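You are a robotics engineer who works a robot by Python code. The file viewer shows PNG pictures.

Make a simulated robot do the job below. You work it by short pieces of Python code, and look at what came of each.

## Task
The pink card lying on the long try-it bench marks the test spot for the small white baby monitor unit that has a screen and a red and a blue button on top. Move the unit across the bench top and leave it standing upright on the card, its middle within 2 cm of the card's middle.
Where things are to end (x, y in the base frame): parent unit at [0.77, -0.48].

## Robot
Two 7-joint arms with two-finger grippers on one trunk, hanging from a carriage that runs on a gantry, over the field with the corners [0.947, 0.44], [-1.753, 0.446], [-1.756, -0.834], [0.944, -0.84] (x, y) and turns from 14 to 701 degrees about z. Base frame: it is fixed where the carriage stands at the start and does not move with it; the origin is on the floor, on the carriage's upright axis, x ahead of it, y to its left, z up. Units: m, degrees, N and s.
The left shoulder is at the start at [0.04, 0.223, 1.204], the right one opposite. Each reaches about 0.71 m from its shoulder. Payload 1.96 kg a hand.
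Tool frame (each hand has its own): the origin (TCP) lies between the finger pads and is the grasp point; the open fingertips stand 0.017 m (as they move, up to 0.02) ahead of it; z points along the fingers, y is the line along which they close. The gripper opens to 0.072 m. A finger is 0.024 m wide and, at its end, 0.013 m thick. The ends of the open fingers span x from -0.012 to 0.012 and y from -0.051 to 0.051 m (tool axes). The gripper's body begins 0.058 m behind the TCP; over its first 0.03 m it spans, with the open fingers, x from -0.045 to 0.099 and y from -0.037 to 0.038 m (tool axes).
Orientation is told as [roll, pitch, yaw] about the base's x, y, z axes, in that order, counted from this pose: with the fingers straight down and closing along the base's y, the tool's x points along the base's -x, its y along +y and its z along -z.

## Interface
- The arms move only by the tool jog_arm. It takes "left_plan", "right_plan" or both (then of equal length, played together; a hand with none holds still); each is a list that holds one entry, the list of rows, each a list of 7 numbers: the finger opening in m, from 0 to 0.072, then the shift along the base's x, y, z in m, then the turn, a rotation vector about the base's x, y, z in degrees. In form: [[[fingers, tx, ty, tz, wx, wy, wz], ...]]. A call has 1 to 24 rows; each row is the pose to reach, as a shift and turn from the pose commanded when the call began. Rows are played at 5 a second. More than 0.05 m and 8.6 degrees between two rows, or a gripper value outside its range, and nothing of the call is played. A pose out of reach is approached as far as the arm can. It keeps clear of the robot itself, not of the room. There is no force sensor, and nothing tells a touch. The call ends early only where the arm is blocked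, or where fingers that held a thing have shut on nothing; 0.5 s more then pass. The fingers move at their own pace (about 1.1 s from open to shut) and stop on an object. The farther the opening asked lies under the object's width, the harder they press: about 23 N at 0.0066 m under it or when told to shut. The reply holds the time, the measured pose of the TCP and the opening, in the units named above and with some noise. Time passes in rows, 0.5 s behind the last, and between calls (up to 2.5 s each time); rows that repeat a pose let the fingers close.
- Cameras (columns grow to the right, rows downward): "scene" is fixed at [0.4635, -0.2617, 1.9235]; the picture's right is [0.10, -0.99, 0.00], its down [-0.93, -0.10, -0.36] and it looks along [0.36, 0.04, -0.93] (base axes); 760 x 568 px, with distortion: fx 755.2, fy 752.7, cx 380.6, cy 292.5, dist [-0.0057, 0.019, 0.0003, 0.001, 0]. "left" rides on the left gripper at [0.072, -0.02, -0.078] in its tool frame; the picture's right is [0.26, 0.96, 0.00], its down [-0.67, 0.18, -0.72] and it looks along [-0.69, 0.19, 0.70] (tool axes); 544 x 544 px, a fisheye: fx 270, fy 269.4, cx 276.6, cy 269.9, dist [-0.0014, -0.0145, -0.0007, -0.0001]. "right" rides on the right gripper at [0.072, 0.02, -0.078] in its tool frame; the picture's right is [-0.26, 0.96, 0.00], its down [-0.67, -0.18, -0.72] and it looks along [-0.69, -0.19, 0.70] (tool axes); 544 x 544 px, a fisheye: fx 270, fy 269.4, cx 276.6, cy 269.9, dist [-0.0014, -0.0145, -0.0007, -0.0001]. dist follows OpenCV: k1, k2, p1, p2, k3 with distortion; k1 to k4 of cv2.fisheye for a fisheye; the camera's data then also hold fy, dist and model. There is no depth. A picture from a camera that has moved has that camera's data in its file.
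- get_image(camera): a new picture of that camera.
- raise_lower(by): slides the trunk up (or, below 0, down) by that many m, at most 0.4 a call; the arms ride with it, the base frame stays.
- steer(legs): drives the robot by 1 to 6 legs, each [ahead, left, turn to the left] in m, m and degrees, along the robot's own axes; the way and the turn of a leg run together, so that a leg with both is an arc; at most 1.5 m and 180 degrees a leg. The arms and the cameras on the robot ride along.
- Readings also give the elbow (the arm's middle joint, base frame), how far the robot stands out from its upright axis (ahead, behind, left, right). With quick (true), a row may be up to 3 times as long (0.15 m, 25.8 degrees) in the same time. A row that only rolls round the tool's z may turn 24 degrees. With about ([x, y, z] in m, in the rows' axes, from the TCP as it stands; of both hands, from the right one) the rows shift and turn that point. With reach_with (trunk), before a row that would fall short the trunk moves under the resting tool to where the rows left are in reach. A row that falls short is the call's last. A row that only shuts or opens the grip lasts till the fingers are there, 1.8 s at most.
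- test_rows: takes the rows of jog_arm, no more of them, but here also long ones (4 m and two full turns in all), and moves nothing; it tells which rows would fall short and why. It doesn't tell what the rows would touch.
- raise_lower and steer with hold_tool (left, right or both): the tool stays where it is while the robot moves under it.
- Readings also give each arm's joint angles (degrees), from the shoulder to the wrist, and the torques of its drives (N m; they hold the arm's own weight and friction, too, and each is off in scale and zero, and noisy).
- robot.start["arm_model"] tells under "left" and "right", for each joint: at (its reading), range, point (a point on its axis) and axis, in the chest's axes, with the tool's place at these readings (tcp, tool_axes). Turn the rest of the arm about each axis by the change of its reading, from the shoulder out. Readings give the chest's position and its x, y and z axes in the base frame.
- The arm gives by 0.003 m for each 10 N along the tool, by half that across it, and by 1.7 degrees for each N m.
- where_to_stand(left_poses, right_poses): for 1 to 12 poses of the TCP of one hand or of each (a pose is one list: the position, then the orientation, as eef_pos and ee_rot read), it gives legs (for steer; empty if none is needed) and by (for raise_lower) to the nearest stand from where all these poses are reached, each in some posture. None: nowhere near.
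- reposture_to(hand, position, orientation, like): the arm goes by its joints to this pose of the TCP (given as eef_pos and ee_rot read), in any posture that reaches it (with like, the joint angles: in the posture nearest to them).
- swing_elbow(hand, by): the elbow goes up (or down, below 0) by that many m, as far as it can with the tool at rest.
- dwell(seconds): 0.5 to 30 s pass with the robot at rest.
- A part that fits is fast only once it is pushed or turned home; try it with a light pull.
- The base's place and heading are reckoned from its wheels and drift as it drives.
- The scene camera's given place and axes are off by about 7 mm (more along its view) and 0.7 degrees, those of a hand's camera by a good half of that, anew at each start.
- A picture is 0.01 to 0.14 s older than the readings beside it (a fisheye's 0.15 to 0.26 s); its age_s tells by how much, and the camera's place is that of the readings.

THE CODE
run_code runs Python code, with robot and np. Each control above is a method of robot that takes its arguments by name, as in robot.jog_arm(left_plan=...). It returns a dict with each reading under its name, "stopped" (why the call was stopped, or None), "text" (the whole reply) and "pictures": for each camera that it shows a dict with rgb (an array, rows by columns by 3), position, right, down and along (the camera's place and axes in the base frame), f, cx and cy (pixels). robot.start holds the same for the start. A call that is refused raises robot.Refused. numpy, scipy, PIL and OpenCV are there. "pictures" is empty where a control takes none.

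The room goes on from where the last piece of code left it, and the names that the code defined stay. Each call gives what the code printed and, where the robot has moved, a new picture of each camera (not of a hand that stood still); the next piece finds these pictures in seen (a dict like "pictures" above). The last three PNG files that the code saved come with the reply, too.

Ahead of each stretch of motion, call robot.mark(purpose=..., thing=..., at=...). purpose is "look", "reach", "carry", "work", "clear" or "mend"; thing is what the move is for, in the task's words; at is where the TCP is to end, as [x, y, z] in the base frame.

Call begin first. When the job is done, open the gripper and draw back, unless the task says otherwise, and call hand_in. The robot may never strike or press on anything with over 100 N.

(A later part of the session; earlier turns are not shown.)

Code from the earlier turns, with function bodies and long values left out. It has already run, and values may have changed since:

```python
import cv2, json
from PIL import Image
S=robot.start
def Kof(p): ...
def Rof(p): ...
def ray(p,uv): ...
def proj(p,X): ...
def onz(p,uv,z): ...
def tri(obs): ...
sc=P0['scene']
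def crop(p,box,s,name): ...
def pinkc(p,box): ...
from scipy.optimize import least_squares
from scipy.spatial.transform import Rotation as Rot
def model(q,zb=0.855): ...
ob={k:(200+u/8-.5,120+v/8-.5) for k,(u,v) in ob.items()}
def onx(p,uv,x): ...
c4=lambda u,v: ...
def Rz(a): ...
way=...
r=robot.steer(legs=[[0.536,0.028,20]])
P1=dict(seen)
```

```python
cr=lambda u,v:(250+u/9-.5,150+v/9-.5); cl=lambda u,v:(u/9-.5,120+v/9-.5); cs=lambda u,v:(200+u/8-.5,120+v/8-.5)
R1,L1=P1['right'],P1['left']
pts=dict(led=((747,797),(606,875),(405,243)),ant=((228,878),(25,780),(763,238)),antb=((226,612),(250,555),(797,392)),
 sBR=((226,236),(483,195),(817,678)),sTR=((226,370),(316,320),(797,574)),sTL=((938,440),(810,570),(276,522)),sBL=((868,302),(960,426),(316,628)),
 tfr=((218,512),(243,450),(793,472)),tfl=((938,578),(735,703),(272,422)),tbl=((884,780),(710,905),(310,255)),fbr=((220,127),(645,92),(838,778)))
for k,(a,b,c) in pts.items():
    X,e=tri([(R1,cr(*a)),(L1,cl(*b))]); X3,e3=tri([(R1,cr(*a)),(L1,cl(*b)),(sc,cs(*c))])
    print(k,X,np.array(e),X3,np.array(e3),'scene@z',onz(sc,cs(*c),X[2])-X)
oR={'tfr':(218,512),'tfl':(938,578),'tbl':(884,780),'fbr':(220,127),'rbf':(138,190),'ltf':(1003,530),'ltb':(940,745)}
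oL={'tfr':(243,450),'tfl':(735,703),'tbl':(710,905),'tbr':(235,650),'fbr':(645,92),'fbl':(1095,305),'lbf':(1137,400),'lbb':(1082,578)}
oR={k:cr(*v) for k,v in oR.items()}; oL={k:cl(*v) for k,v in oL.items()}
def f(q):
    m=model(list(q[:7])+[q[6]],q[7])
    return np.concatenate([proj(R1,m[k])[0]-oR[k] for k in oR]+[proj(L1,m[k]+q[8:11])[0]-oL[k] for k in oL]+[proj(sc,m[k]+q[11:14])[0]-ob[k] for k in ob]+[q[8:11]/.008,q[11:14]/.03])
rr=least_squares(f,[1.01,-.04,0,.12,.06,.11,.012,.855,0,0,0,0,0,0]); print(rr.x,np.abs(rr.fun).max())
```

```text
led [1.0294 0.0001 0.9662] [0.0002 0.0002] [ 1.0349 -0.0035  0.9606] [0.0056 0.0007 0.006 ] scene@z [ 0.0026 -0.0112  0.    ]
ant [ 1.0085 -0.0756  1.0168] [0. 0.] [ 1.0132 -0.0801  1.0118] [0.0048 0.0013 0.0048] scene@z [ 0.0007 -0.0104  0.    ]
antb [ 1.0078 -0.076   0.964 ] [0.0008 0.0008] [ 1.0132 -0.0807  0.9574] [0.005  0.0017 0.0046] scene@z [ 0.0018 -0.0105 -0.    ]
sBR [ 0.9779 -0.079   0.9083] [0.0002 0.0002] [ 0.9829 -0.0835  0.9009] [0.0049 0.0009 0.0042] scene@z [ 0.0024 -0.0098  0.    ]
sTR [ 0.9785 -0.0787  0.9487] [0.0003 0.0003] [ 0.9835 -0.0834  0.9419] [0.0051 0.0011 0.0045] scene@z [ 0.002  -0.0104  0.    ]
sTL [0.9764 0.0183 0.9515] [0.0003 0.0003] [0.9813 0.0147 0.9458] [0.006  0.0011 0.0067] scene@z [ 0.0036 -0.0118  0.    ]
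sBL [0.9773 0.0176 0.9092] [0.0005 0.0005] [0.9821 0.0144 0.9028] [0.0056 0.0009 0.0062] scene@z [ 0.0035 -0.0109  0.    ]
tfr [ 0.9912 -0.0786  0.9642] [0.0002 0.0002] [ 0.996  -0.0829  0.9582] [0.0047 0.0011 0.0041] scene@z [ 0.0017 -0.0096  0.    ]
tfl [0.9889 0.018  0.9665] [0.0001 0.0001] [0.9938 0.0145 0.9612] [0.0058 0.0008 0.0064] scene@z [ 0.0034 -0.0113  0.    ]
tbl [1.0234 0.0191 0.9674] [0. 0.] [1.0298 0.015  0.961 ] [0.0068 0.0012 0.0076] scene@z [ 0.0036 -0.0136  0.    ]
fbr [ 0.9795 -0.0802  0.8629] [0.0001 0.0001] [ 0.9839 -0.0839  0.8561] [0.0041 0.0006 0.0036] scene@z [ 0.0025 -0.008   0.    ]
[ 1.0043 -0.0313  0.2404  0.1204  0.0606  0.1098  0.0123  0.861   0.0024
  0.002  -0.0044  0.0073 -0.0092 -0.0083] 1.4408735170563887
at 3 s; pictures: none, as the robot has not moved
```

```python
from math import comb
def bez(P,t):
    n=len(P)-1; return sum(comb(n,i)*t**i*(1-t)**(n-i)*np.array(p,float) for i,p in enumerate(P))
def trap(t,a=.25):
    t=min(max(t,0),1); v=1/(1-a)
    return v*t*t/(2*a) if t<a else (1-v*(1-t)**2/(2*a) if t>1-a else v*(t-a/2))
def curve(P,n,a=.3):
    ts=np.linspace(0,1,400); X=np.array([bez(P,t) for t in ts]); s=np.r_[0,np.cumsum(np.linalg.norm(np.diff(X,axis=0),axis=1))]
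    return np.array([[np.interp(trap((i+1)/n,a)*s[-1],s,X[:,j]) for j in range(3)] for i in range(n)])
p0=np.array(r['right_eef_pos']); tgt=np.array([1.007,-0.019,1.0])
N=19; X=curve([p0,[0.98,-0.03,1.14],[1.007,-0.019,1.12],tgt],N)
dy=-89.7-r['right_ee_rot'][2]
rows=[[0.072,*(X[i]-p0),0,0,dy*trap((i+1)/16,.18)] for i in range(N)]
print(np.c_[X,np.array(rows)[:,6]])
t=robot.test_rows(right_plan=[rows])['text']; print(t)
if 'every row' in t:
    robot.mark(purpose="reach",thing="baby monitor parent unit",at=list(tgt))
    r=robot.jog_arm(right_plan=[rows]); print(r['text'])
```

```text
[[   0.8963   -0.0854    1.1533   -1.4543]
 [   0.9001   -0.0828    1.1527   -5.817 ]
 [   0.9065   -0.0786    1.1516  -13.0674]
 [   0.9155   -0.0728    1.1499  -21.4439]
 [   0.927    -0.0654    1.1473  -29.8204]
 [   0.9409   -0.0566    1.1434  -38.197 ]
 [   0.9551   -0.0479    1.1378  -46.5735]
 [   0.9686   -0.0397    1.13    -54.95  ]
 [   0.9807   -0.0328    1.1193  -63.3265]
 [   0.9902   -0.0274    1.1055  -71.703 ]
 [   0.997    -0.0239    1.0897  -80.0796]
 [   1.0014   -0.0216    1.0728  -88.4561]
 [   1.0042   -0.0203    1.0554  -96.8326]
 [   1.0058   -0.0195    1.0386 -104.083 ]
 [   1.0066   -0.0192    1.0247 -108.4457]
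 [   1.0069   -0.0191    1.0139 -109.9   ]
 [   1.007    -0.019     1.0062 -109.9   ]
 [   1.007    -0.019     1.0015 -109.9   ]
 [   1.007    -0.019     1.     -109.9   ]]
every row is in reach
time: 7.5
left_eef_pos: [0.8323, 0.1721, 1.1086]
left_ee_rot: [0.0, -0.1, 20.2]
left_finger_gap: 0.0718
left_joint angles: [135.9, -10.0, 72.7, 90.6, 62.1, -44.7, 14.9]
left_joint torques: [8.48, 7.96, 3.26, -4.51, 0.13, -0.08, -0.05]
left_elbow: [0.6805, 0.3382, 1.3796]
right_eef_pos: [1.0082, -0.0174, 1.0004]
right_ee_rot: [-0.1, -0.1, -89.8]
right_finger_gap: 0.0719
right_joint angles: [138.2, 3.1, -14.2, 103.7, -8.6, -34.7, 102.3]
right_joint torques: [11.78, -1.83, -1.11, -3.63, 0.05, 0.01, -0.02]
right_elbow: [0.8269, -0.0265, 1.379]
right joints allow a turn about the tool's z of: [90.0, -280.0]
trunk travel left (down, up): [-0.527, 0.313]
robot x, y, heading: [0.5274, 0.1206, 20.1]
stands out: [0.472, 0.094, 0.282, 0.346]
chest position: [0.5248, 0.1205, 1.2041]
chest axes: [[0.9383, 0.3457, 0.0], [-0.3457, 0.9383, 0.0], [0.0, 0.0, 1.0]]
at 7 s; pictures: scene, right
```

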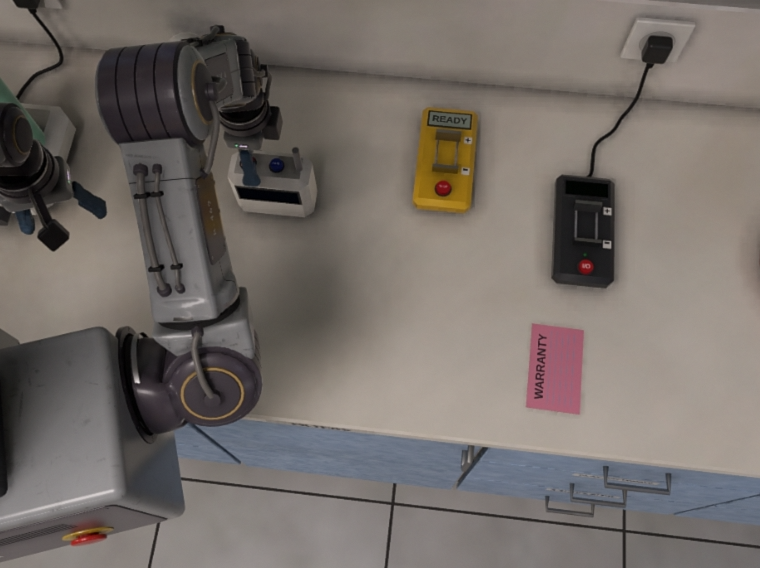

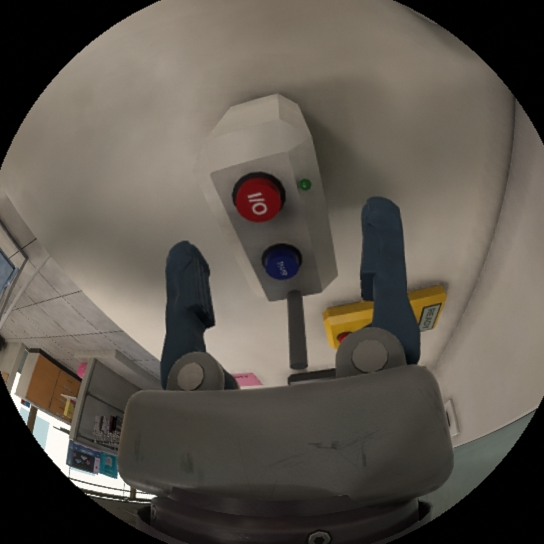

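```python
P2=dict(seen); r2=r; R2=P2['right']
L2=robot.get_image(camera='left')['pictures']['left']
def overlay(p,pts3,box,s,name):
    im=np.array(Image.fromarray(p['rgb']).crop(box).resize(((box[2]-box[0])*s,(box[3]-box[1])*s),Image.BICUBIC))
    for X,col in pts3:
        for uv in proj(p,X):
            cv2.circle(im,(int((uv[0]+.5-box[0])*s),int((uv[1]+.5-box[1])*s)),3,col,-1)
    Image.fromarray(im).save(name)
def toolR(r): return Rot.from_euler('xyz',r['right_ee_rot'],degrees=True).as_matrix()@np.diag([-1,1,-1.])
m=model([1.007,-0.030,0.3,.12,.06,.11,.012,.012])
T=toolR(r);p=np.array(r['right_eef_pos'])
fp=[p+T@np.array([x,y,z]) for x in(-.01,.01) for y in(-.036,.036) for z in(-.015,0,.015)]
overlay(R2,[(list(m.values()),(255,0,0)),(fp,(0,255,0))],(140,80,440,400),4,'a.png')
crop(L2,(0,110,200,330),5,'b.png')
print('led',tri([(R2,(304.5,184)),(R1,cr(747,797)),(L1,cl(606,875))]))
print('ant',tri([(R2,(298,364)),(R1,cr(228,878)),(L1,cl(25,780))]))
def sym(a,b):
    f=lambda q:np.r_[proj(R2,p+T@np.array([q[0],-q[1],q[2]]))[0]-a,proj(R2,p+T@q)[0]-b]
    s=least_squares(f,[0.01,0.03,-0.03]); return s.x,s.fun
for nm,a,b,x in [('knuckle',(191,376),(370,355),.014),('knuckle tip',(198,351),(370,327),.0),('tips',(184,241),(379,197),0.),('palm',(135,393),(425,366),.02)]:
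    out=[]
    for uv in (a,b):
        o,d=ray(R2,uv); o=T.T@(o-p); d=T.T@d; out.append(o+d*(x-o[0])/d[0])
    print(nm,out)
```

```text
led (array([ 1.0259, -0.0007,  0.9702]), [np.float64(0.0023078619943989573), np.float64(0.0006819724989601662), np.float64(0.002734397762393553)])
ant (array([ 1.0057, -0.0746,  1.0192]), [np.float64(0.0009855563389619612), np.float64(0.001210038853243429), np.float64(0.0014308179835820023)])
knuckle [array([ 0.014 , -0.019 , -0.0527]), array([ 0.014 ,  0.026 , -0.0523])]
knuckle tip [array([ 0.    , -0.0273, -0.0372]), array([ 0.    ,  0.0293, -0.037 ])]
tips [array([ 0.    , -0.0504,  0.0289]), array([0.    , 0.0509, 0.0299])]
palm [array([ 0.02  , -0.0317, -0.0604]), array([ 0.02  ,  0.0359, -0.06  ])]
at 7 s; pictures: a.png, b.png
```

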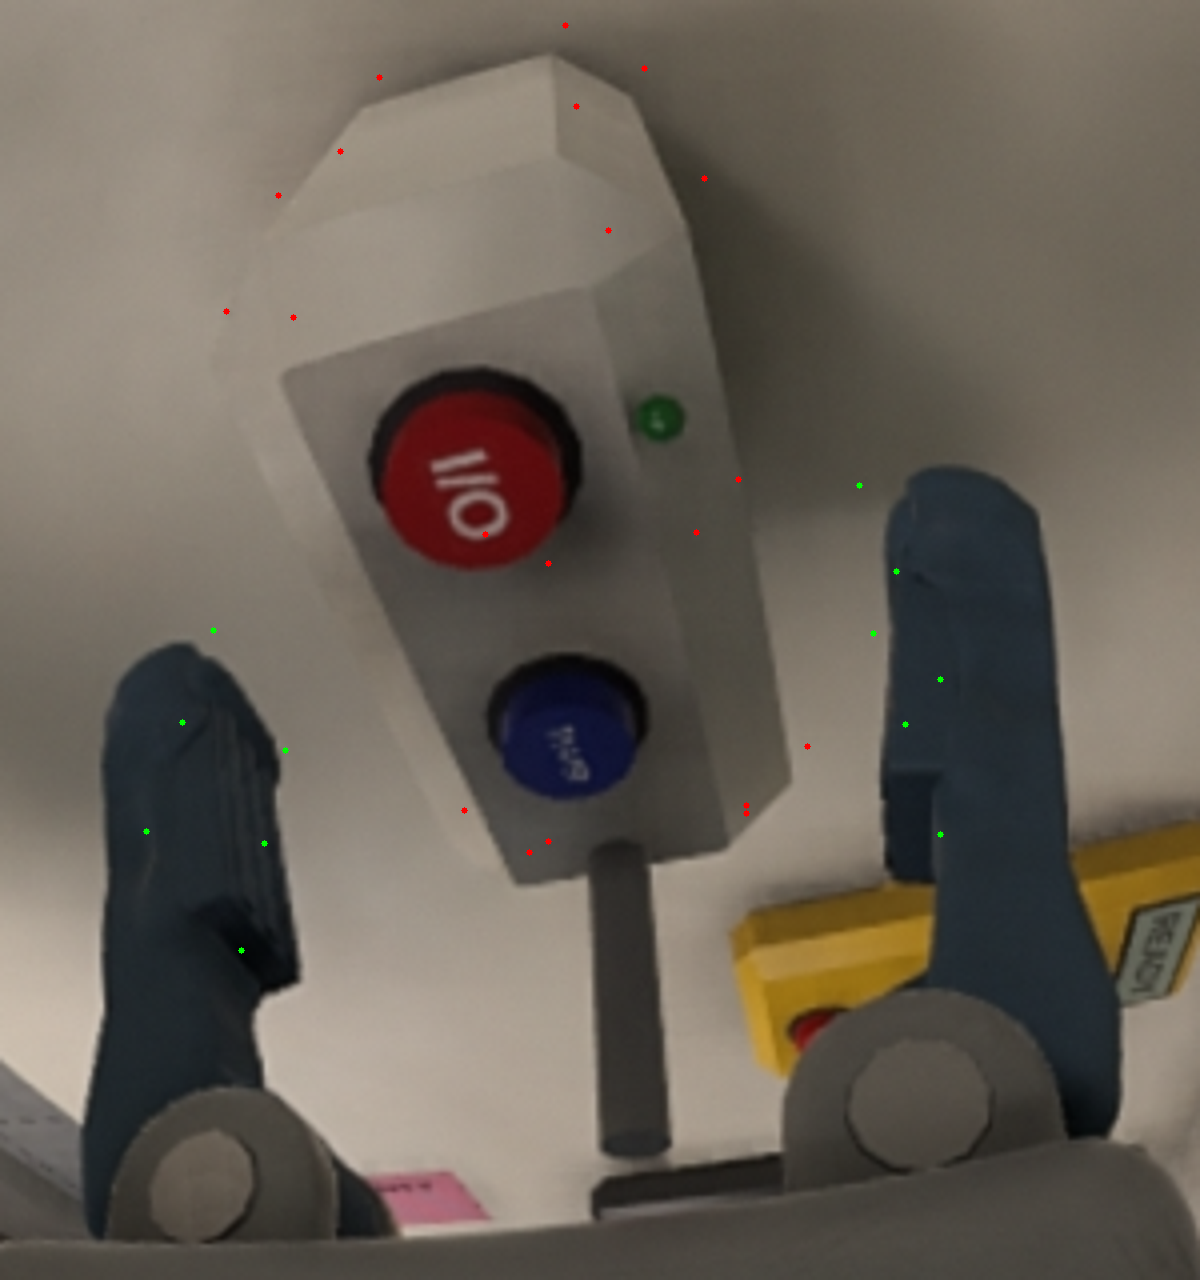

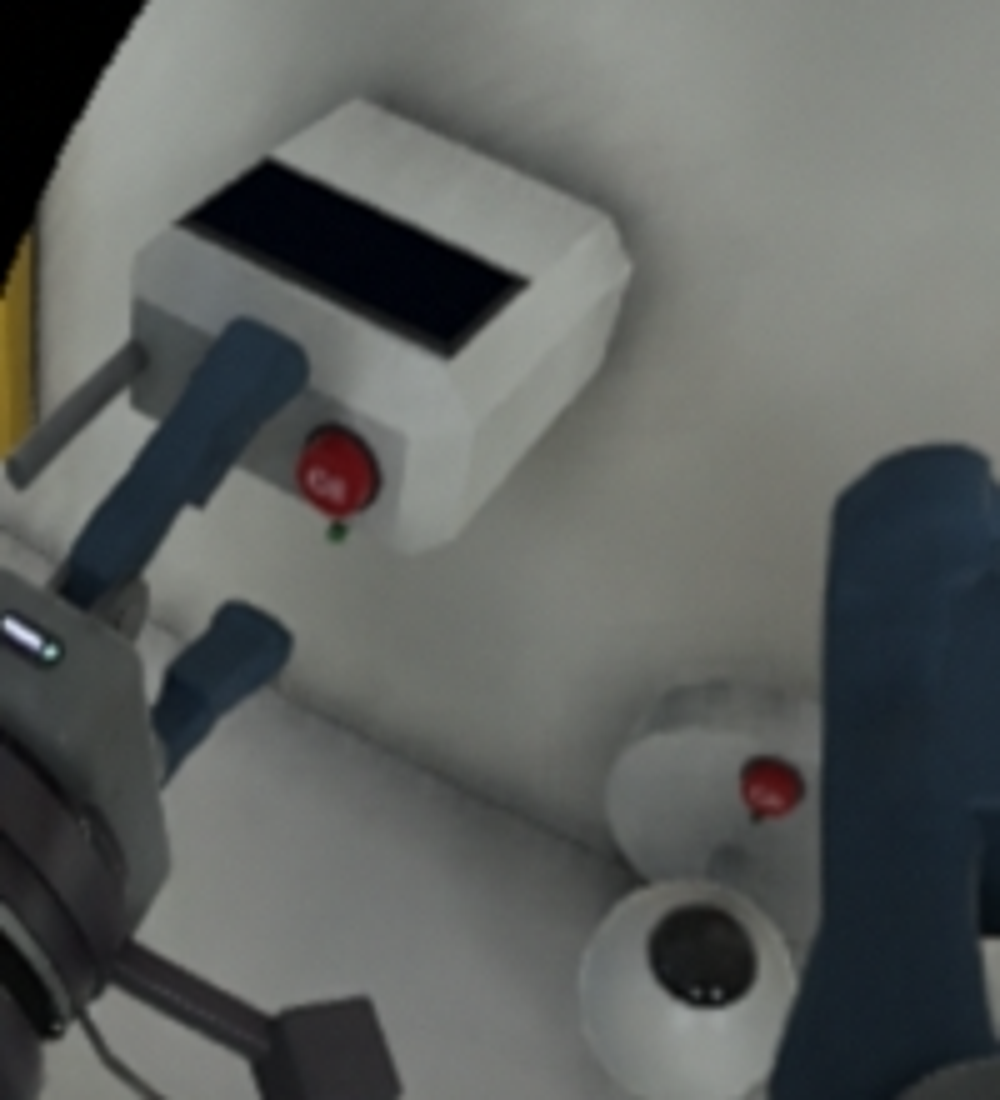

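```python
c2=lambda u,v:(140+u/4-.5,80+v/4-.5)
o2={'tfl':(280,374),'tbl':(592,286),'tfr':(517,885),'tbr':(728,847),'btr':(792,782),'btl':(690,232),'ltb':(557,153),'lbb':(552,53),'lbf':(362,106),'bbl':(632,97)}
o2={k:c2(*v) for k,v in o2.items()}
def adj(pc,e):
    q=dict(pc); Rm=Rof(pc); q['position']=pc['position']+Rm@e[:3]; Rn=Rm@Rot.from_rotvec(e[3:6]).as_matrix()
    q['right'],q['down'],q['along']=Rn.T; return q
symp=[(c2(243,900),c2(885,770)),(c2(298,980),c2(890,875)),(c2(203,1187),c2(920,1105))]
def f(q):
    m=model(list(q[:7])+[q[6]],q[7]); eR=q[8:14]; eL=q[14:20]; ds=q[20:23]; px,py,pz,kx,ky,kz=q[23:29]
    a,b,c=adj(R1,eR),adj(R2,eR),adj(L1,eL)
    res=[proj(a,m[k])[0]-oR[k] for k in oR]+[proj(c,m[k])[0]-oL[k] for k in oL]+[proj(b,m[k]+q[29:32])[0]-o2[k] for k in o2]+[proj(sc,m[k]+ds)[0]-ob[k] for k in ob]
    for (l,rr_),(x,y,z) in zip(symp,[(px,py,pz),(-px,py,pz),(kx,ky,kz)]):
        res+=[(proj(b,p+T@np.array([x,-y,z]))[0]-l)*.6,(proj(b,p+T@np.array([x,y,z]))[0]-rr_)*.6]
    res=[v/.5 for v in res]
    return np.concatenate(res+[eR[:3]/.003,eR[3:]/.006,eL[:3]/.003,eL[3:]/.006,ds/.02,q[29:32]/.001,[(px-.01)/.002,(kx-.014)/.004]])
s=least_squares(f,np.r_[1.007,-.03,0,.12,.06,.11,.012,.855,np.zeros(15),.01,.03,-.015,.014,.022,-.05,0,0,0],x_scale=0.01)
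q=s.x; print('unit',q[:8],'\neR',q[8:14],'\neL',q[14:20],'\nds',q[20:23],'\npad',q[23:29],q[29:],np.abs(s.fun).max())
eR=q[8:14];eL=q[14:20]
print('ant',tri([(adj(R2,eR),c2(636,1143)),(adj(R1,eR),cr(228,878)),(adj(L1,eL),cl(25,780))]))
print('red top',tri([(adj(R2,eR),c2(472,492)),(adj(R1,eR),cr(795,708)),(adj(L1,eL),cl(590,790))]))
print('TCP',p)
```

```text
unit [ 1.0032 -0.0312 -0.2046  0.1211  0.0608  0.1105  0.0123  0.8566] 
eR [-0.002  -0.0034 -0.0014 -0.0007  0.0026  0.0103] 
eL [ 0.0028 -0.0012 -0.003  -0.0004 -0.0053  0.0028] 
ds [ 0.0113 -0.0081 -0.0095] 
pad [ 0.007   0.0295 -0.0171  0.0103  0.0255 -0.0479] [-0.0002 -0.0005 -0.0011] 2.6969295527233044
ant (array([ 1.0034, -0.0767,  1.0176]), [np.float64(0.001052652485236528), np.float64(0.00029845227009988944), np.float64(0.0009452958939537842)])
red top (array([ 1.0033, -0.0006,  0.9749]), [np.float64(0.00047811406168644656), np.float64(0.00030725002052776147), np.float64(0.0003293733179738949)])
TCP [ 1.0082 -0.0174  1.0004]
at 7 s; pictures: none, as the robot has not moved
```

```python
qU=q.copy()
g=np.array([1.0028,-0.0255,0.9475]); p0=np.array(r['right_eef_pos'])
X=curve([p0,[g[0],g[1],0.99],[g[0],g[1],0.98],g],6,.35)
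rows=[[0.072,*(x-p0),0,0,0] for x in X]
rows+=[[0.072,*(g-p0),0,0,0],[0.05,*(g-p0),0,0,0]]
robot.mark(purpose="reach",thing="baby monitor parent unit",at=list(g))
r=robot.jog_arm(right_plan=[rows]); print(r['text'])
L3=robot.get_image(camera='left')['pictures']['left']; crop(L3,(0,110,160,290),6,'b.png')
```

```text
time: 9.5
left_eef_pos: [0.8316, 0.1733, 1.1084]
left_ee_rot: [0.0, -0.1, 20.2]
left_finger_gap: 0.0718
left_joint angles: [135.8, -10.0, 72.7, 90.6, 62.1, -44.6, 15.0]
left_joint torques: [8.97, 7.94, 3.46, -4.47, 0.16, -0.11, -0.06]
left_elbow: [0.6814, 0.3387, 1.38]
right_eef_pos: [1.0036, -0.0253, 0.9555]
right_ee_rot: [0.0, -0.1, -89.8]
right_finger_gap: 0.0719
right_joint angles: [131.4, 4.8, -13.7, 103.7, -8.0, -27.8, 101.2]
right_joint torques: [4.61, -0.3, -1.14, -1.55, 0.39, 0.79, -0.02]
right_elbow: [0.8457, -0.0239, 1.3552]
right joints allow a turn about the tool's z of: [100.0, -240.0]
trunk travel left (down, up): [-0.527, 0.313]
robot x, y, heading: [0.5273, 0.1206, 20.1]
stands out: [0.465, 0.094, 0.281, 0.351]
chest position: [0.5255, 0.1205, 1.2051]
chest axes: [[0.9383, 0.3457, 0.0005], [-0.3457, 0.9383, -0.0005], [-0.0006, 0.0003, 1.0]]
at 10 s; pictures: scene, right, b.png
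```

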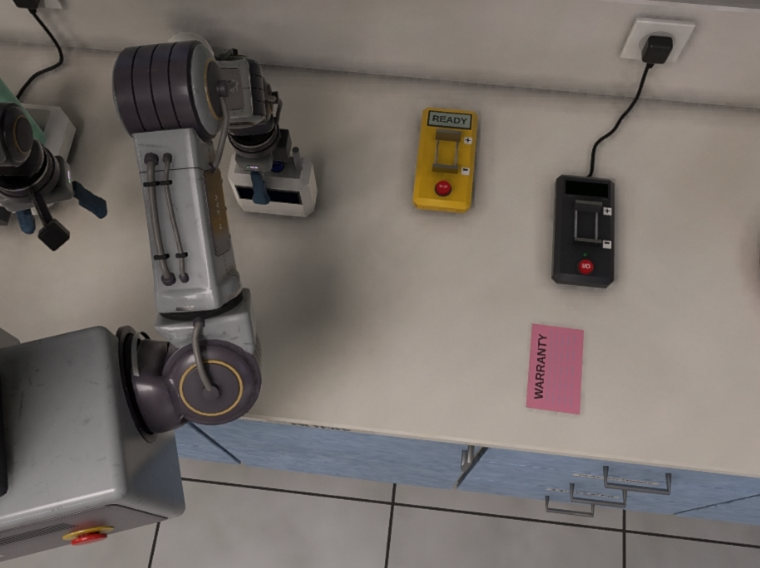

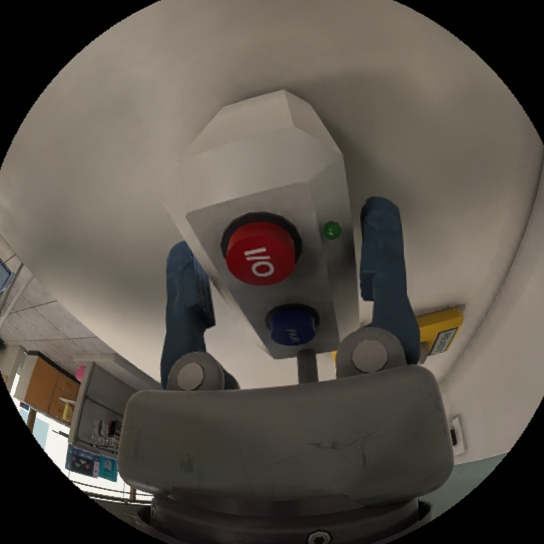

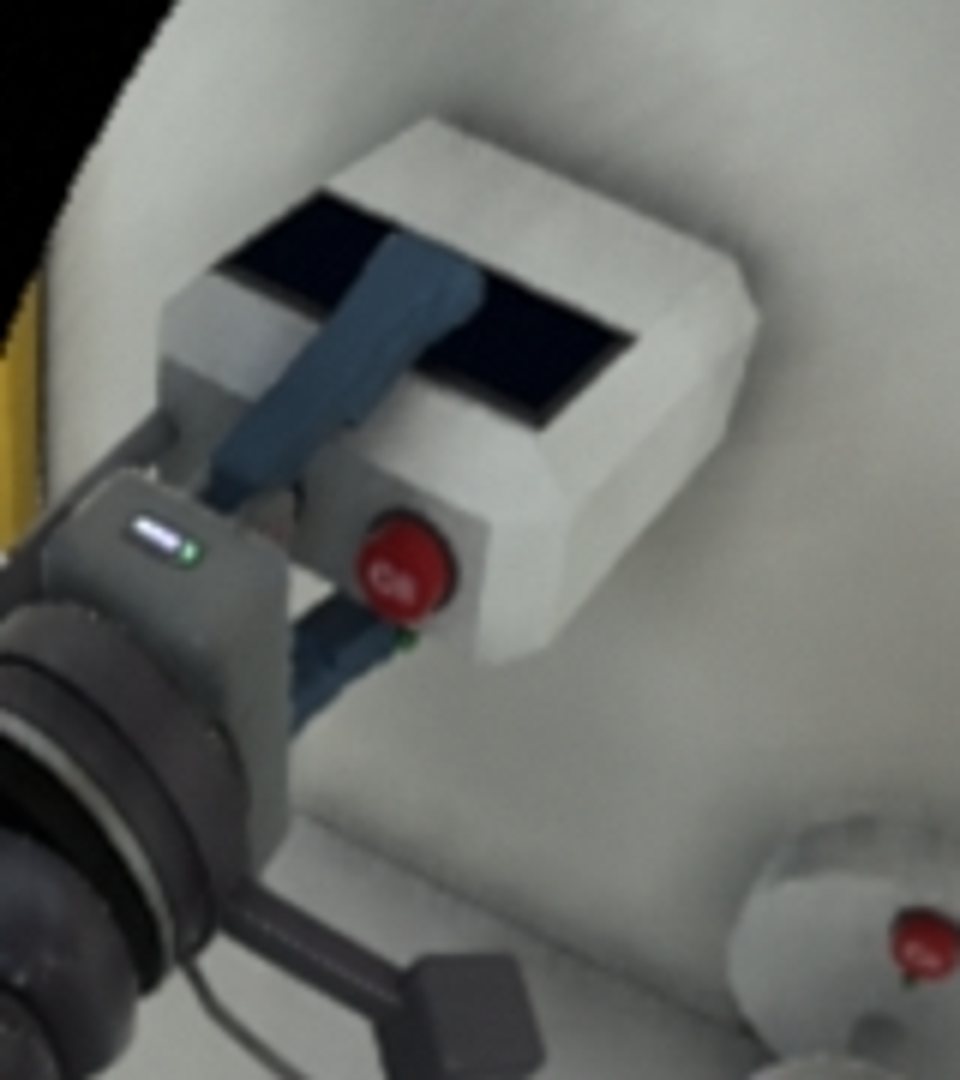

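```python
P3=dict(seen); r3=r; print(r['stopped'])
crop(P3['scene'],(210,40,340,230),6,'a.png'); crop(P2['scene'],(200,20,330,210),6,'b.png'); crop(L3,(0,170,90,320),7,'c.png')
AM=S['arm_model']['right']
def fk(r):
    M=np.eye(4); out=[]
    C=np.array(r['chest axes']).T; c=np.array(r['chest position'])
    for a0,a,pt,ax in zip(AM['at'],r['right_joint angles'],AM['point'],AM['axis']):
        pt=np.array(pt);ax=np.array(ax)
        out.append((C@(M[:3,:3]@pt+M[:3,3])+c,C@M[:3,:3]@ax))
        Rr=Rot.from_rotvec(ax*np.radians(a-a0)).as_matrix(); A=np.eye(4);A[:3,:3]=Rr;A[:3,3]=pt-Rr@pt; M=M@A
    return out
J=fk(r); dt=np.array(r['right_joint torques'])-r2['right_joint torques']; print(dt)
for nm,P in dict(ant=[1.0034,-.075,1.018],tcp=[1.0036,-.025,.955],front=[.973,-.025,.955],back=[1.033,-.025,.955]).items():
    A=np.array([np.cross(ax,np.array(P)-pt) for pt,ax in J]); w=1/np.array([.7,.4,.2,.2,.04,.04,.04])
    F=np.linalg.lstsq(A*w[:,None],-dt*w,rcond=None)[0]; print(nm,F,(A@F+dt)*w)
```

```text
None
[-7.17  1.53 -0.03  2.08  0.34  0.78  0.  ]
ant [-5.3805  6.5454 21.8028] [-0.3704 -2.6885  5.9061  1.544   3.2712  3.7692  6.36  ]
tcp [-4.8282  0.5295 24.939 ] [ 0.9688  0.6548 -0.7968  0.7134 -0.3218  0.2744 -0.2128]
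front [-1.2255  0.7955 21.1416] [-0.6009  1.308  -0.5793 -0.3962 -0.2229 -0.1201  0.5083]
back [-9.5751  0.2109 29.2719] [ 2.7088 -0.0839 -1.0107  2.6513 -0.2769  0.9962 -0.5169]
at 10 s; pictures: a.png, b.png, c.png
```

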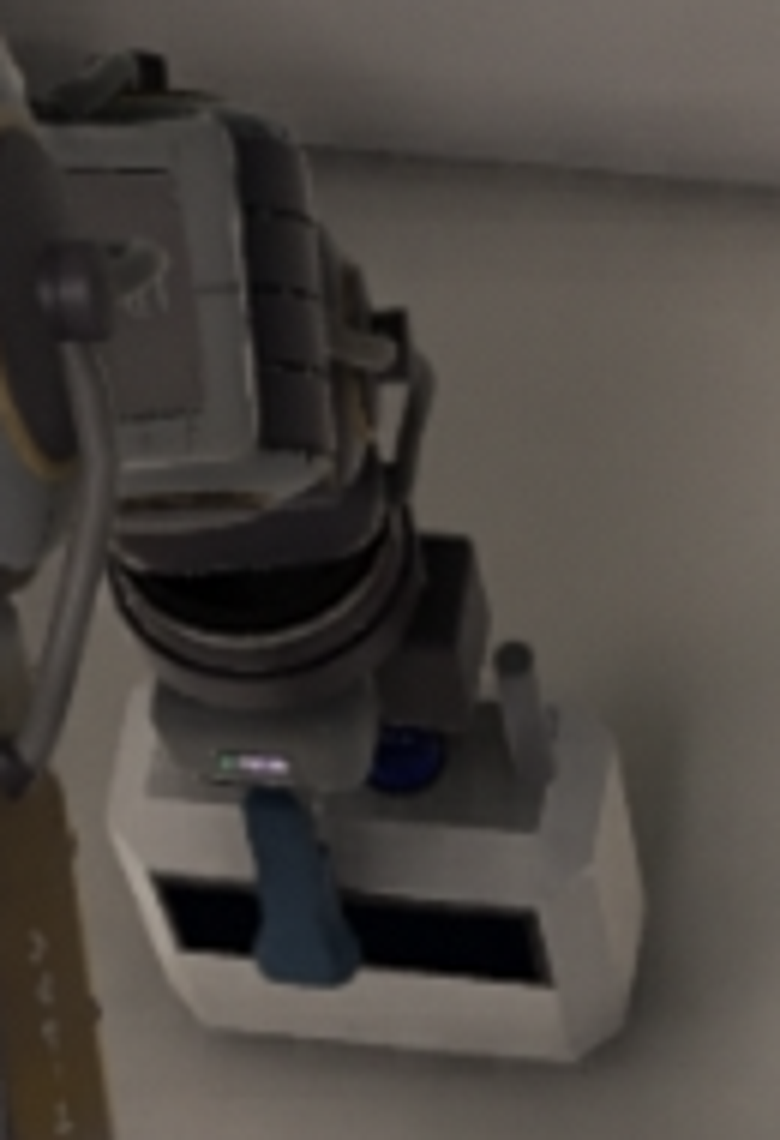

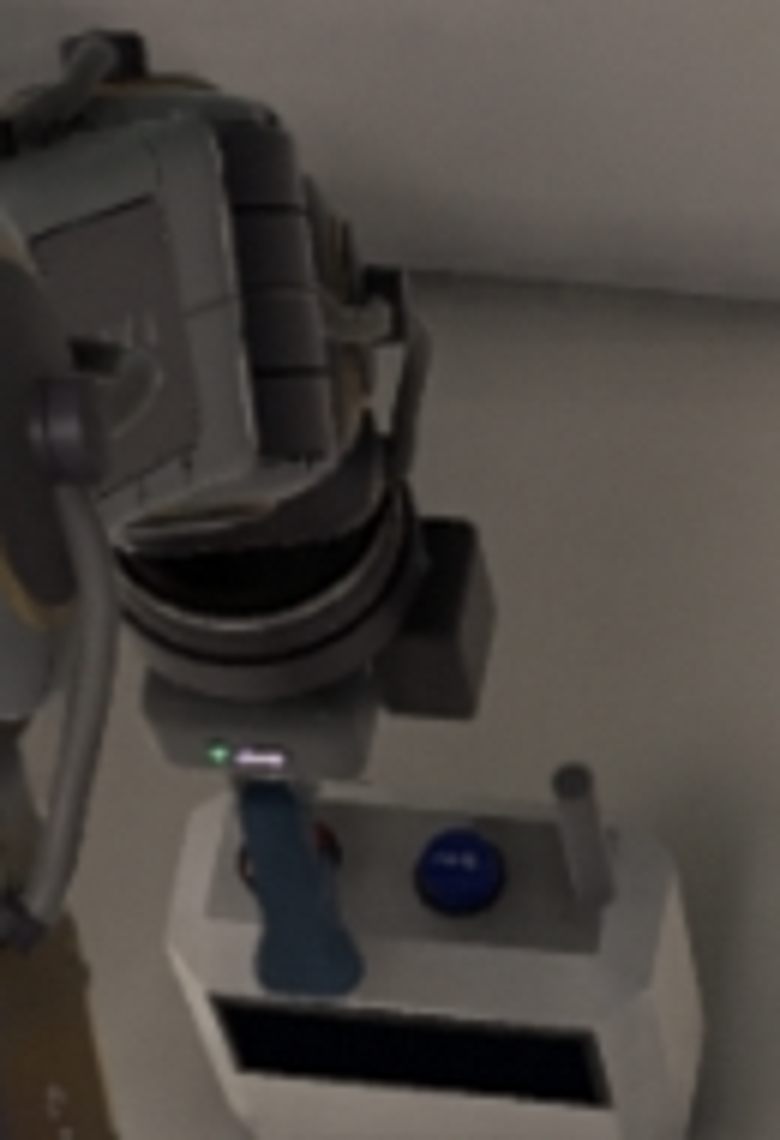

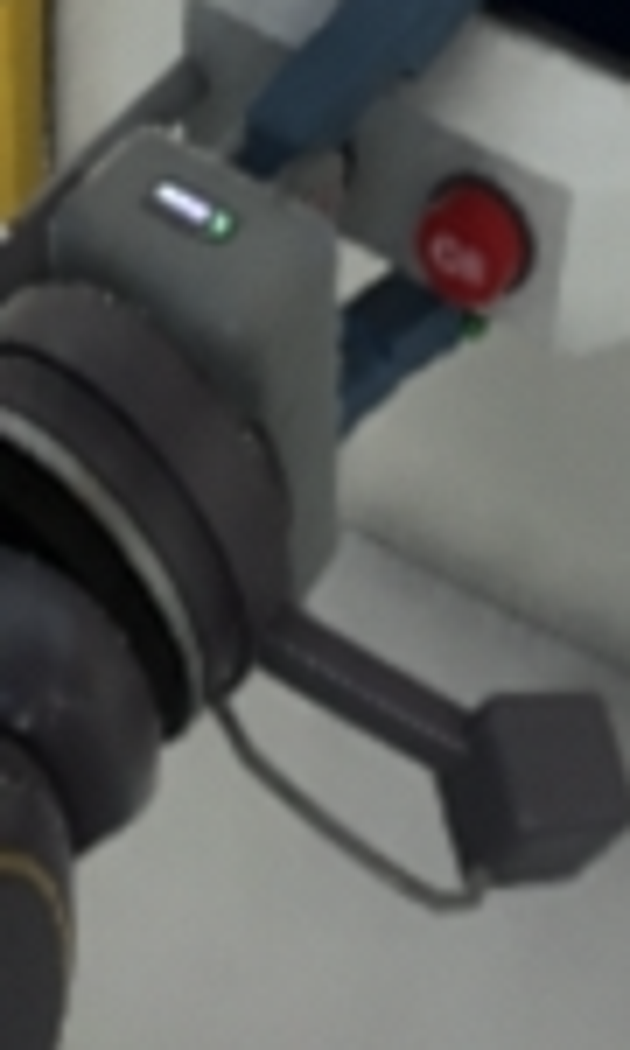

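```python
gi=robot.get_image(camera='right'); print(gi['text']); R3=gi['pictures']['right']
m=model(list(qU[:7])+[qU[6]],qU[7])
edge=[[qU[0]+sx*qU[4]/2,y,qU[7]+qU[5]] for sx in(-1,1) for y in np.linspace(-.0355,-.0155,5)]
edge2=[[qU[0]+sx*qU[4]/2,y,qU[7]+qU[5]-qU[6]] for sx in(-1,1) for y in np.linspace(-.0355,-.0155,5)]
overlay(adj(R3,eR),[(list(m.values()),(255,0,0)),(edge,(0,255,0)),(edge2,(255,255,0))],(140,80,440,400),4,'a.png')
a=(np.clip(R3['rgb']/255.,0,1)**.55*255).astype(np.uint8); crop(a,(150,190,430,390),5,'b.png')
```

```text
taken
at 10 s; pictures: a.png, b.png
```

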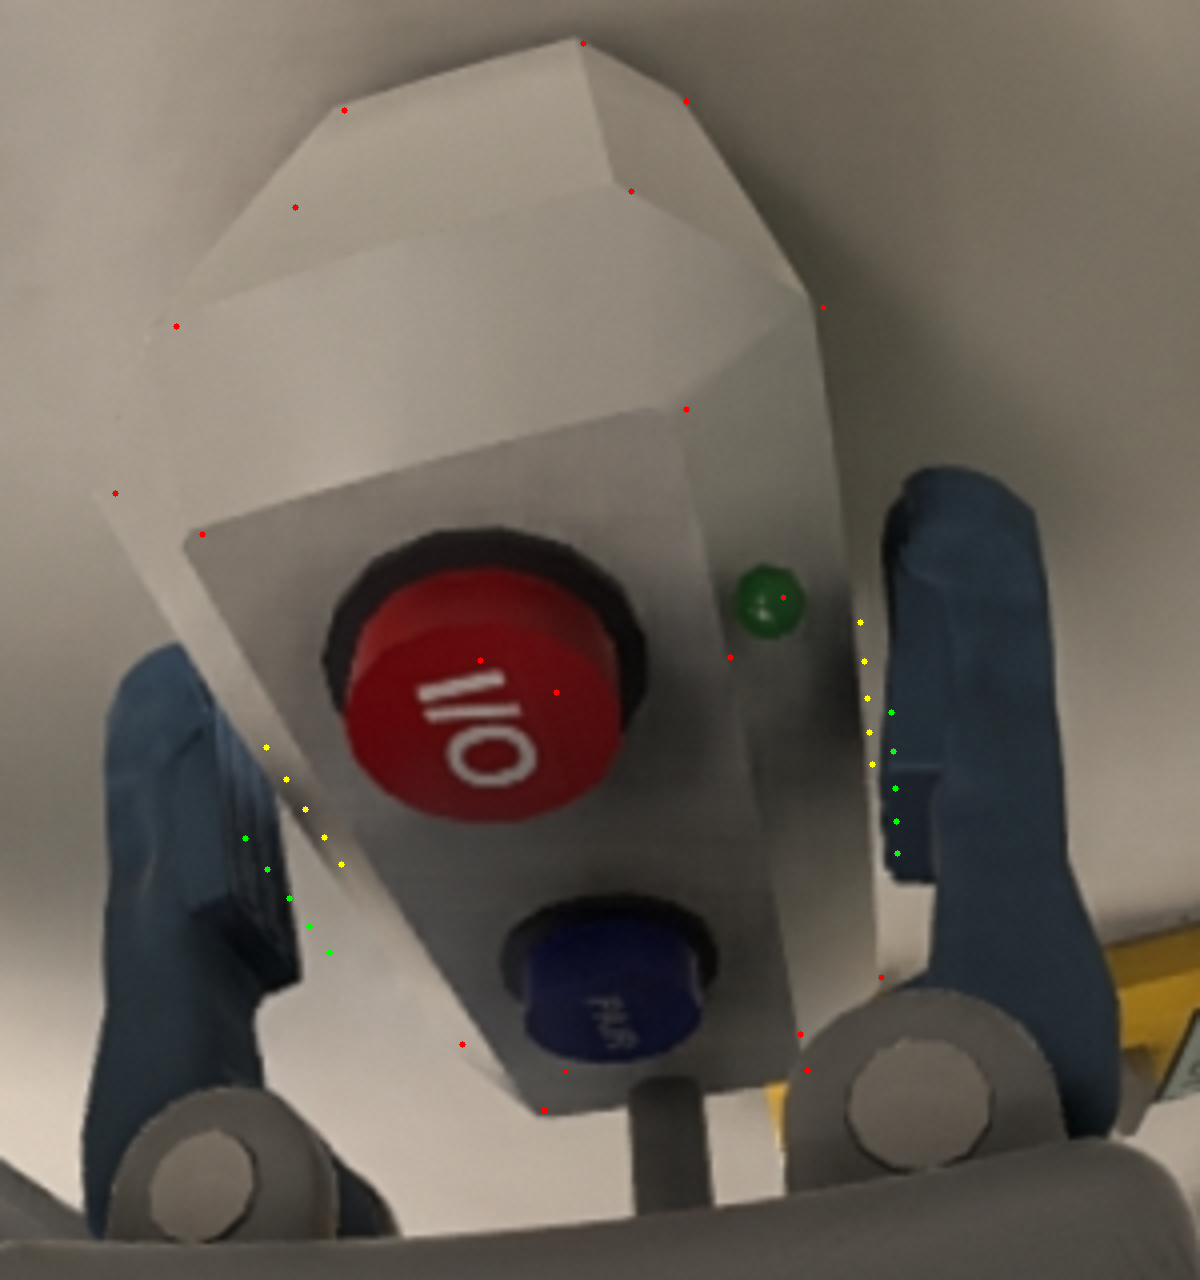

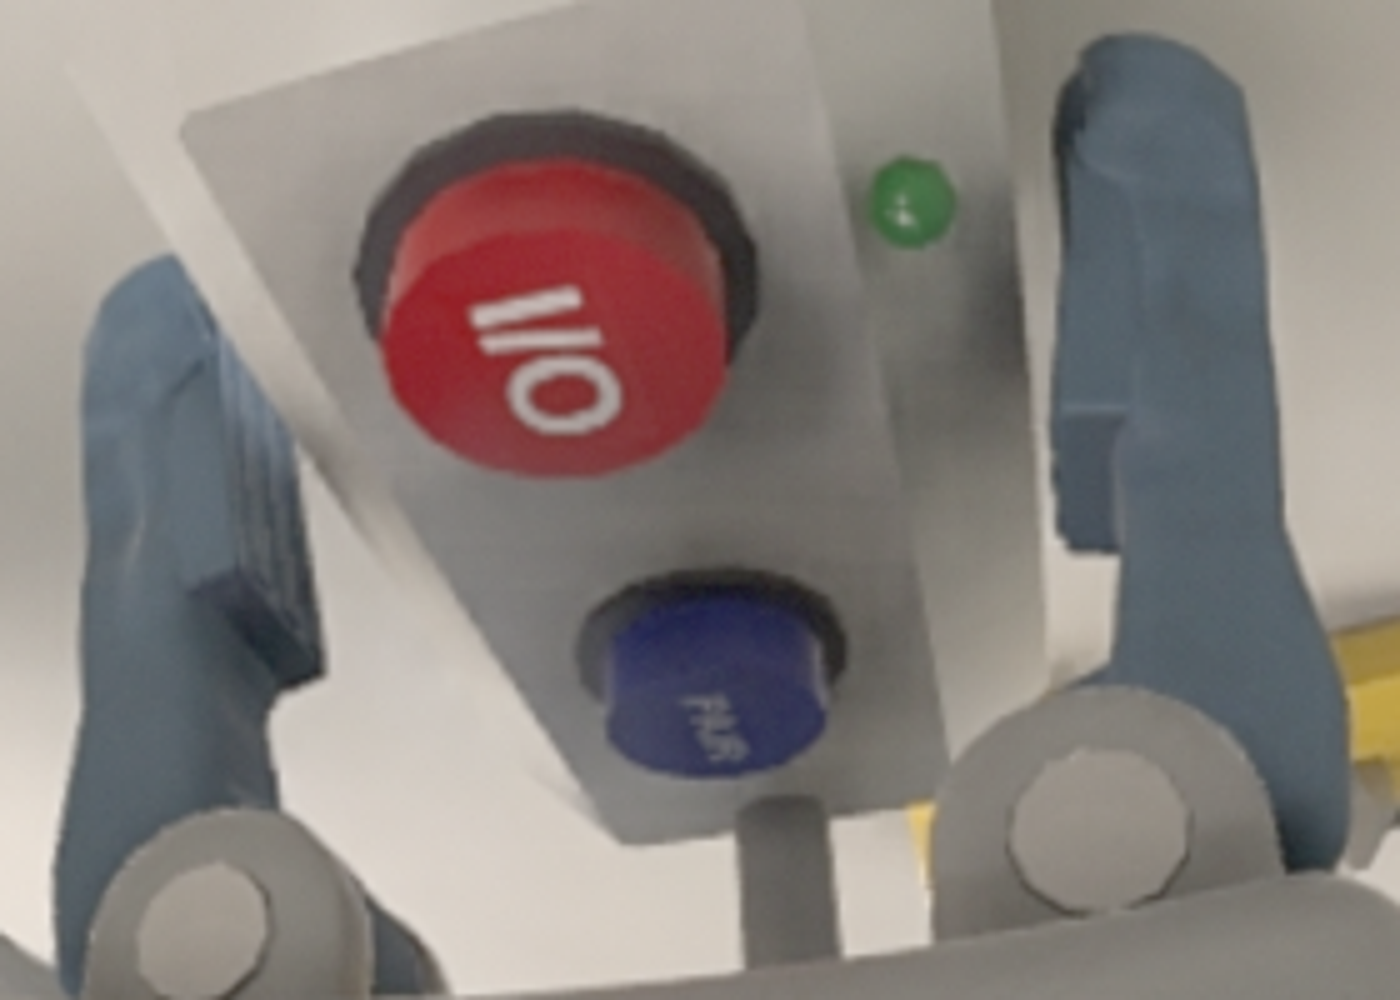

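```python
robot.mark(purpose="carry",thing="baby monitor parent unit",at=[1.003,-0.0255,0.975])
rows=[[0.045,0,0,0.027*trap((i+1)/4,.4),0,0,0] for i in range(4)]
r=robot.jog_arm(right_plan=[rows]); print(r['stopped'],r['text'])
L4=robot.get_image(camera='left')['pictures']['left']; crop(L4,(0,110,160,290),6,'b.png')
```

```text
None time: 10.8
left_eef_pos: [0.8317, 0.1718, 1.1091]
left_ee_rot: [0.0, -0.1, 20.2]
left_finger_gap: 0.0718
left_joint angles: [135.9, -10.0, 72.8, 90.5, 62.1, -44.8, 14.9]
left_joint torques: [8.37, 7.53, 3.36, -4.49, 0.12, -0.06, -0.04]
left_elbow: [0.6786, 0.3401, 1.3787]
right_eef_pos: [1.0013, -0.027, 0.9742]
right_ee_rot: [0.0, -0.1, -89.8]
right_finger_gap: 0.0719
right_joint angles: [134.8, 4.5, -14.1, 104.5, -7.9, -30.2, 100.9]
right_joint torques: [13.4, -2.33, -1.22, -3.64, 0.01, -0.12, 0.02]
right_elbow: [0.8398, -0.0275, 1.3695]
right joints allow a turn about the tool's z of: [90.0, -260.0]
trunk travel left (down, up): [-0.527, 0.313]
robot x, y, heading: [0.5274, 0.1206, 20.1]
stands out: [0.465, 0.094, 0.282, 0.351]
chest position: [0.5252, 0.1214, 1.2044]
chest axes: [[0.9383, 0.3457, -0.0001], [-0.3457, 0.9383, 0.0001], [0.0002, 0.0, 1.0]]
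at 11 s; pictures: scene, right, b.png
```

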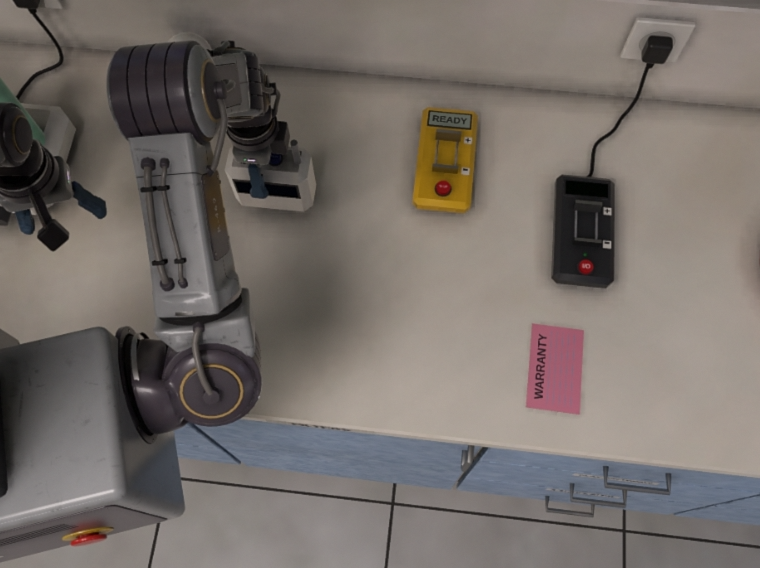

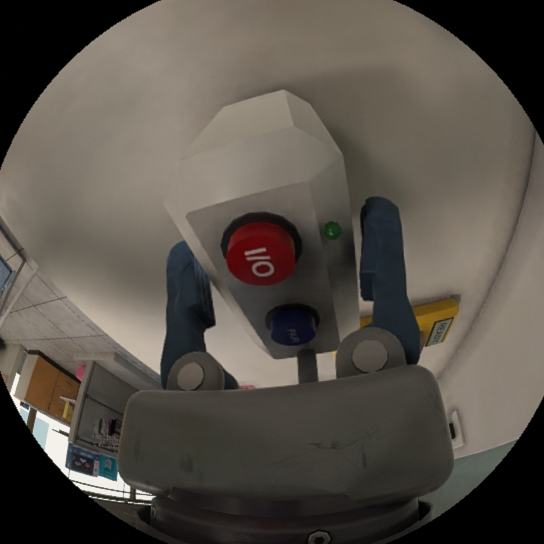

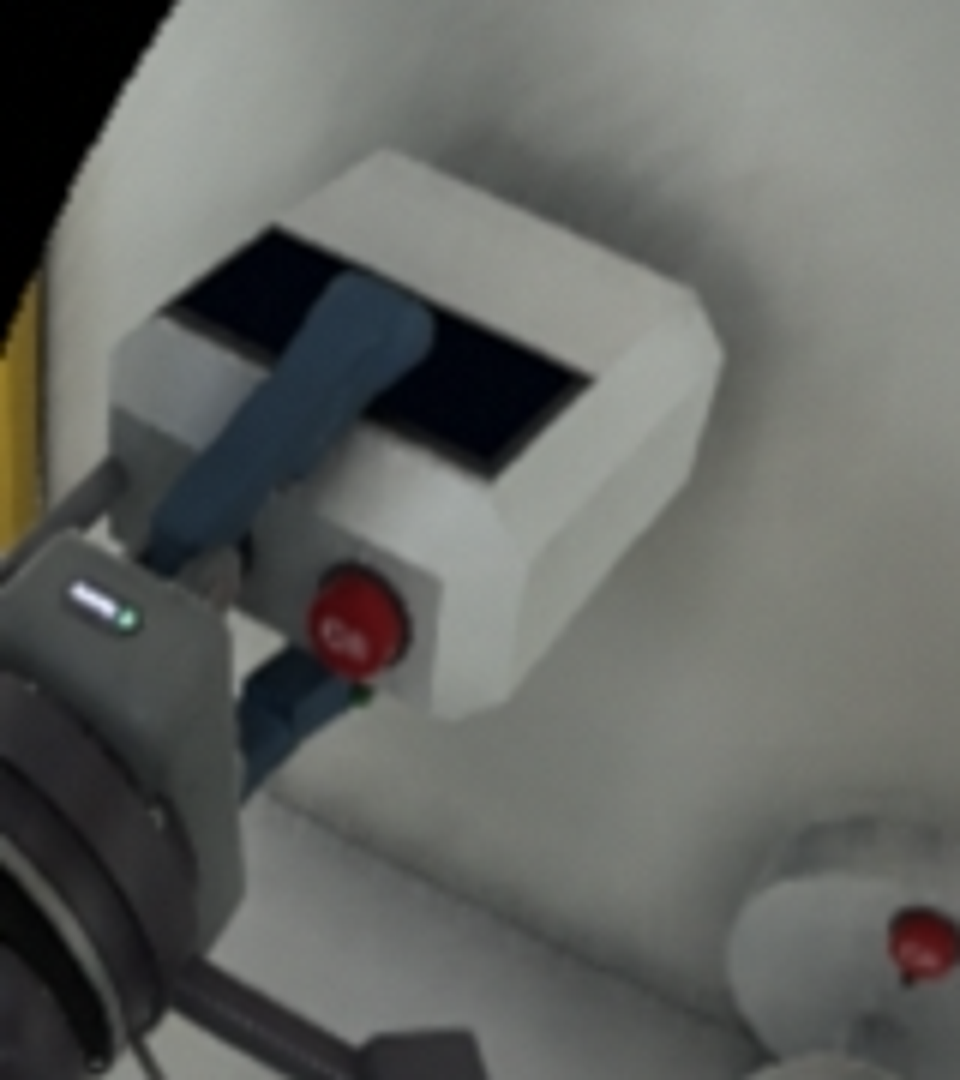

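```python
P4=dict(seen); r4=r; R4=P4['right']
def edgepos(p,row,c0,c1):
    a=p['rgb'][row-5:row+6,c0:c1,0].astype(float).mean(0); g=np.abs(np.diff(a)); g=np.where(g>.25*g.max(),g,0); return c0+.5+(g*np.arange(len(g))).sum()/g.sum()
for nm,pp in [('R1',R1),('R2',R2),('R3',R3),('R4',R4)]: print(nm,edgepos(pp,275,158,174),edgepos(pp,228,394,410))
ds=qU[20:23]
card=onz(sc,(555.0,368.6),qU[7]+ds[2])-ds; print('card',card)
for uv in [(532,323.5),(583.5,330),(579,414),(526.5,406)]: print(onz(sc,uv,qU[7]+ds[2])-ds)
print('R2',onz(adj(R2,eR),c2(453,1172),qU[7]),onz(adj(R2,eR),c2(492,1218),qU[7]))
print('R1',onz(adj(R1,eR),(56,100),qU[7]))
crop(R1,(10,60,80,130),10,'a.png')
p0=np.array([1.0022,-0.026,0.9743]); pl=np.array([0.771,-0.4735,0.9548])
X=curve([p0,[0.97,-0.045,1.0],[0.77,-0.2,0.99],[0.771,-0.4735,0.99],[0.771,-0.4735,0.985],pl+[0,0,.012]],20,.3); print(X)
rows=[[0.045,*(x-p0),0,0,0] for x in X]
print(robot.test_rows(right_plan=[rows])['text'])
```

```text
R1 165.19899665551839 402.2554285714286
R2 165.296875 402.27973977695166
R3 165.72112676056338 401.7462787550744
R4 165.93676222596966 401.16409266409266
card [ 0.769  -0.4784  0.8566]
[ 0.8358 -0.4427  0.8566]
[ 0.8333 -0.5197  0.8566]
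[ 0.7048 -0.5141  0.8566]
[ 0.7088 -0.4387  0.8566]
R2 [ 0.8393 -0.446   0.8566] [ 0.8369 -0.5203  0.8566]
R1 [ 0.839  -0.4418  0.8566]
[[ 0.9999 -0.0274  0.9759]
 [ 0.9927 -0.0324  0.9791]
 [ 0.9806 -0.0419  0.9825]
 [ 0.9644 -0.0564  0.9853]
 [ 0.9447 -0.0765  0.9876]
 [ 0.9222 -0.1025  0.9893]
 [ 0.8994 -0.1325  0.9903]
 [ 0.8785 -0.1638  0.9908]
 [ 0.8594 -0.1961  0.9909]
 [ 0.842  -0.2295  0.9908]
 [ 0.8262 -0.2636  0.9904]
 [ 0.8122 -0.2985  0.9898]
 [ 0.7998 -0.334   0.9889]
 [ 0.7892 -0.3701  0.9876]
 [ 0.7811 -0.4036  0.986 ]
 [ 0.7758 -0.4312  0.9839]
 [ 0.7727 -0.4528  0.9811]
 [ 0.7713 -0.4678  0.9769]
 [ 0.771  -0.4734  0.9699]
 [ 0.771  -0.4735  0.9668]]
every row is in reach
at 11 s; pictures: scene, a.png
```

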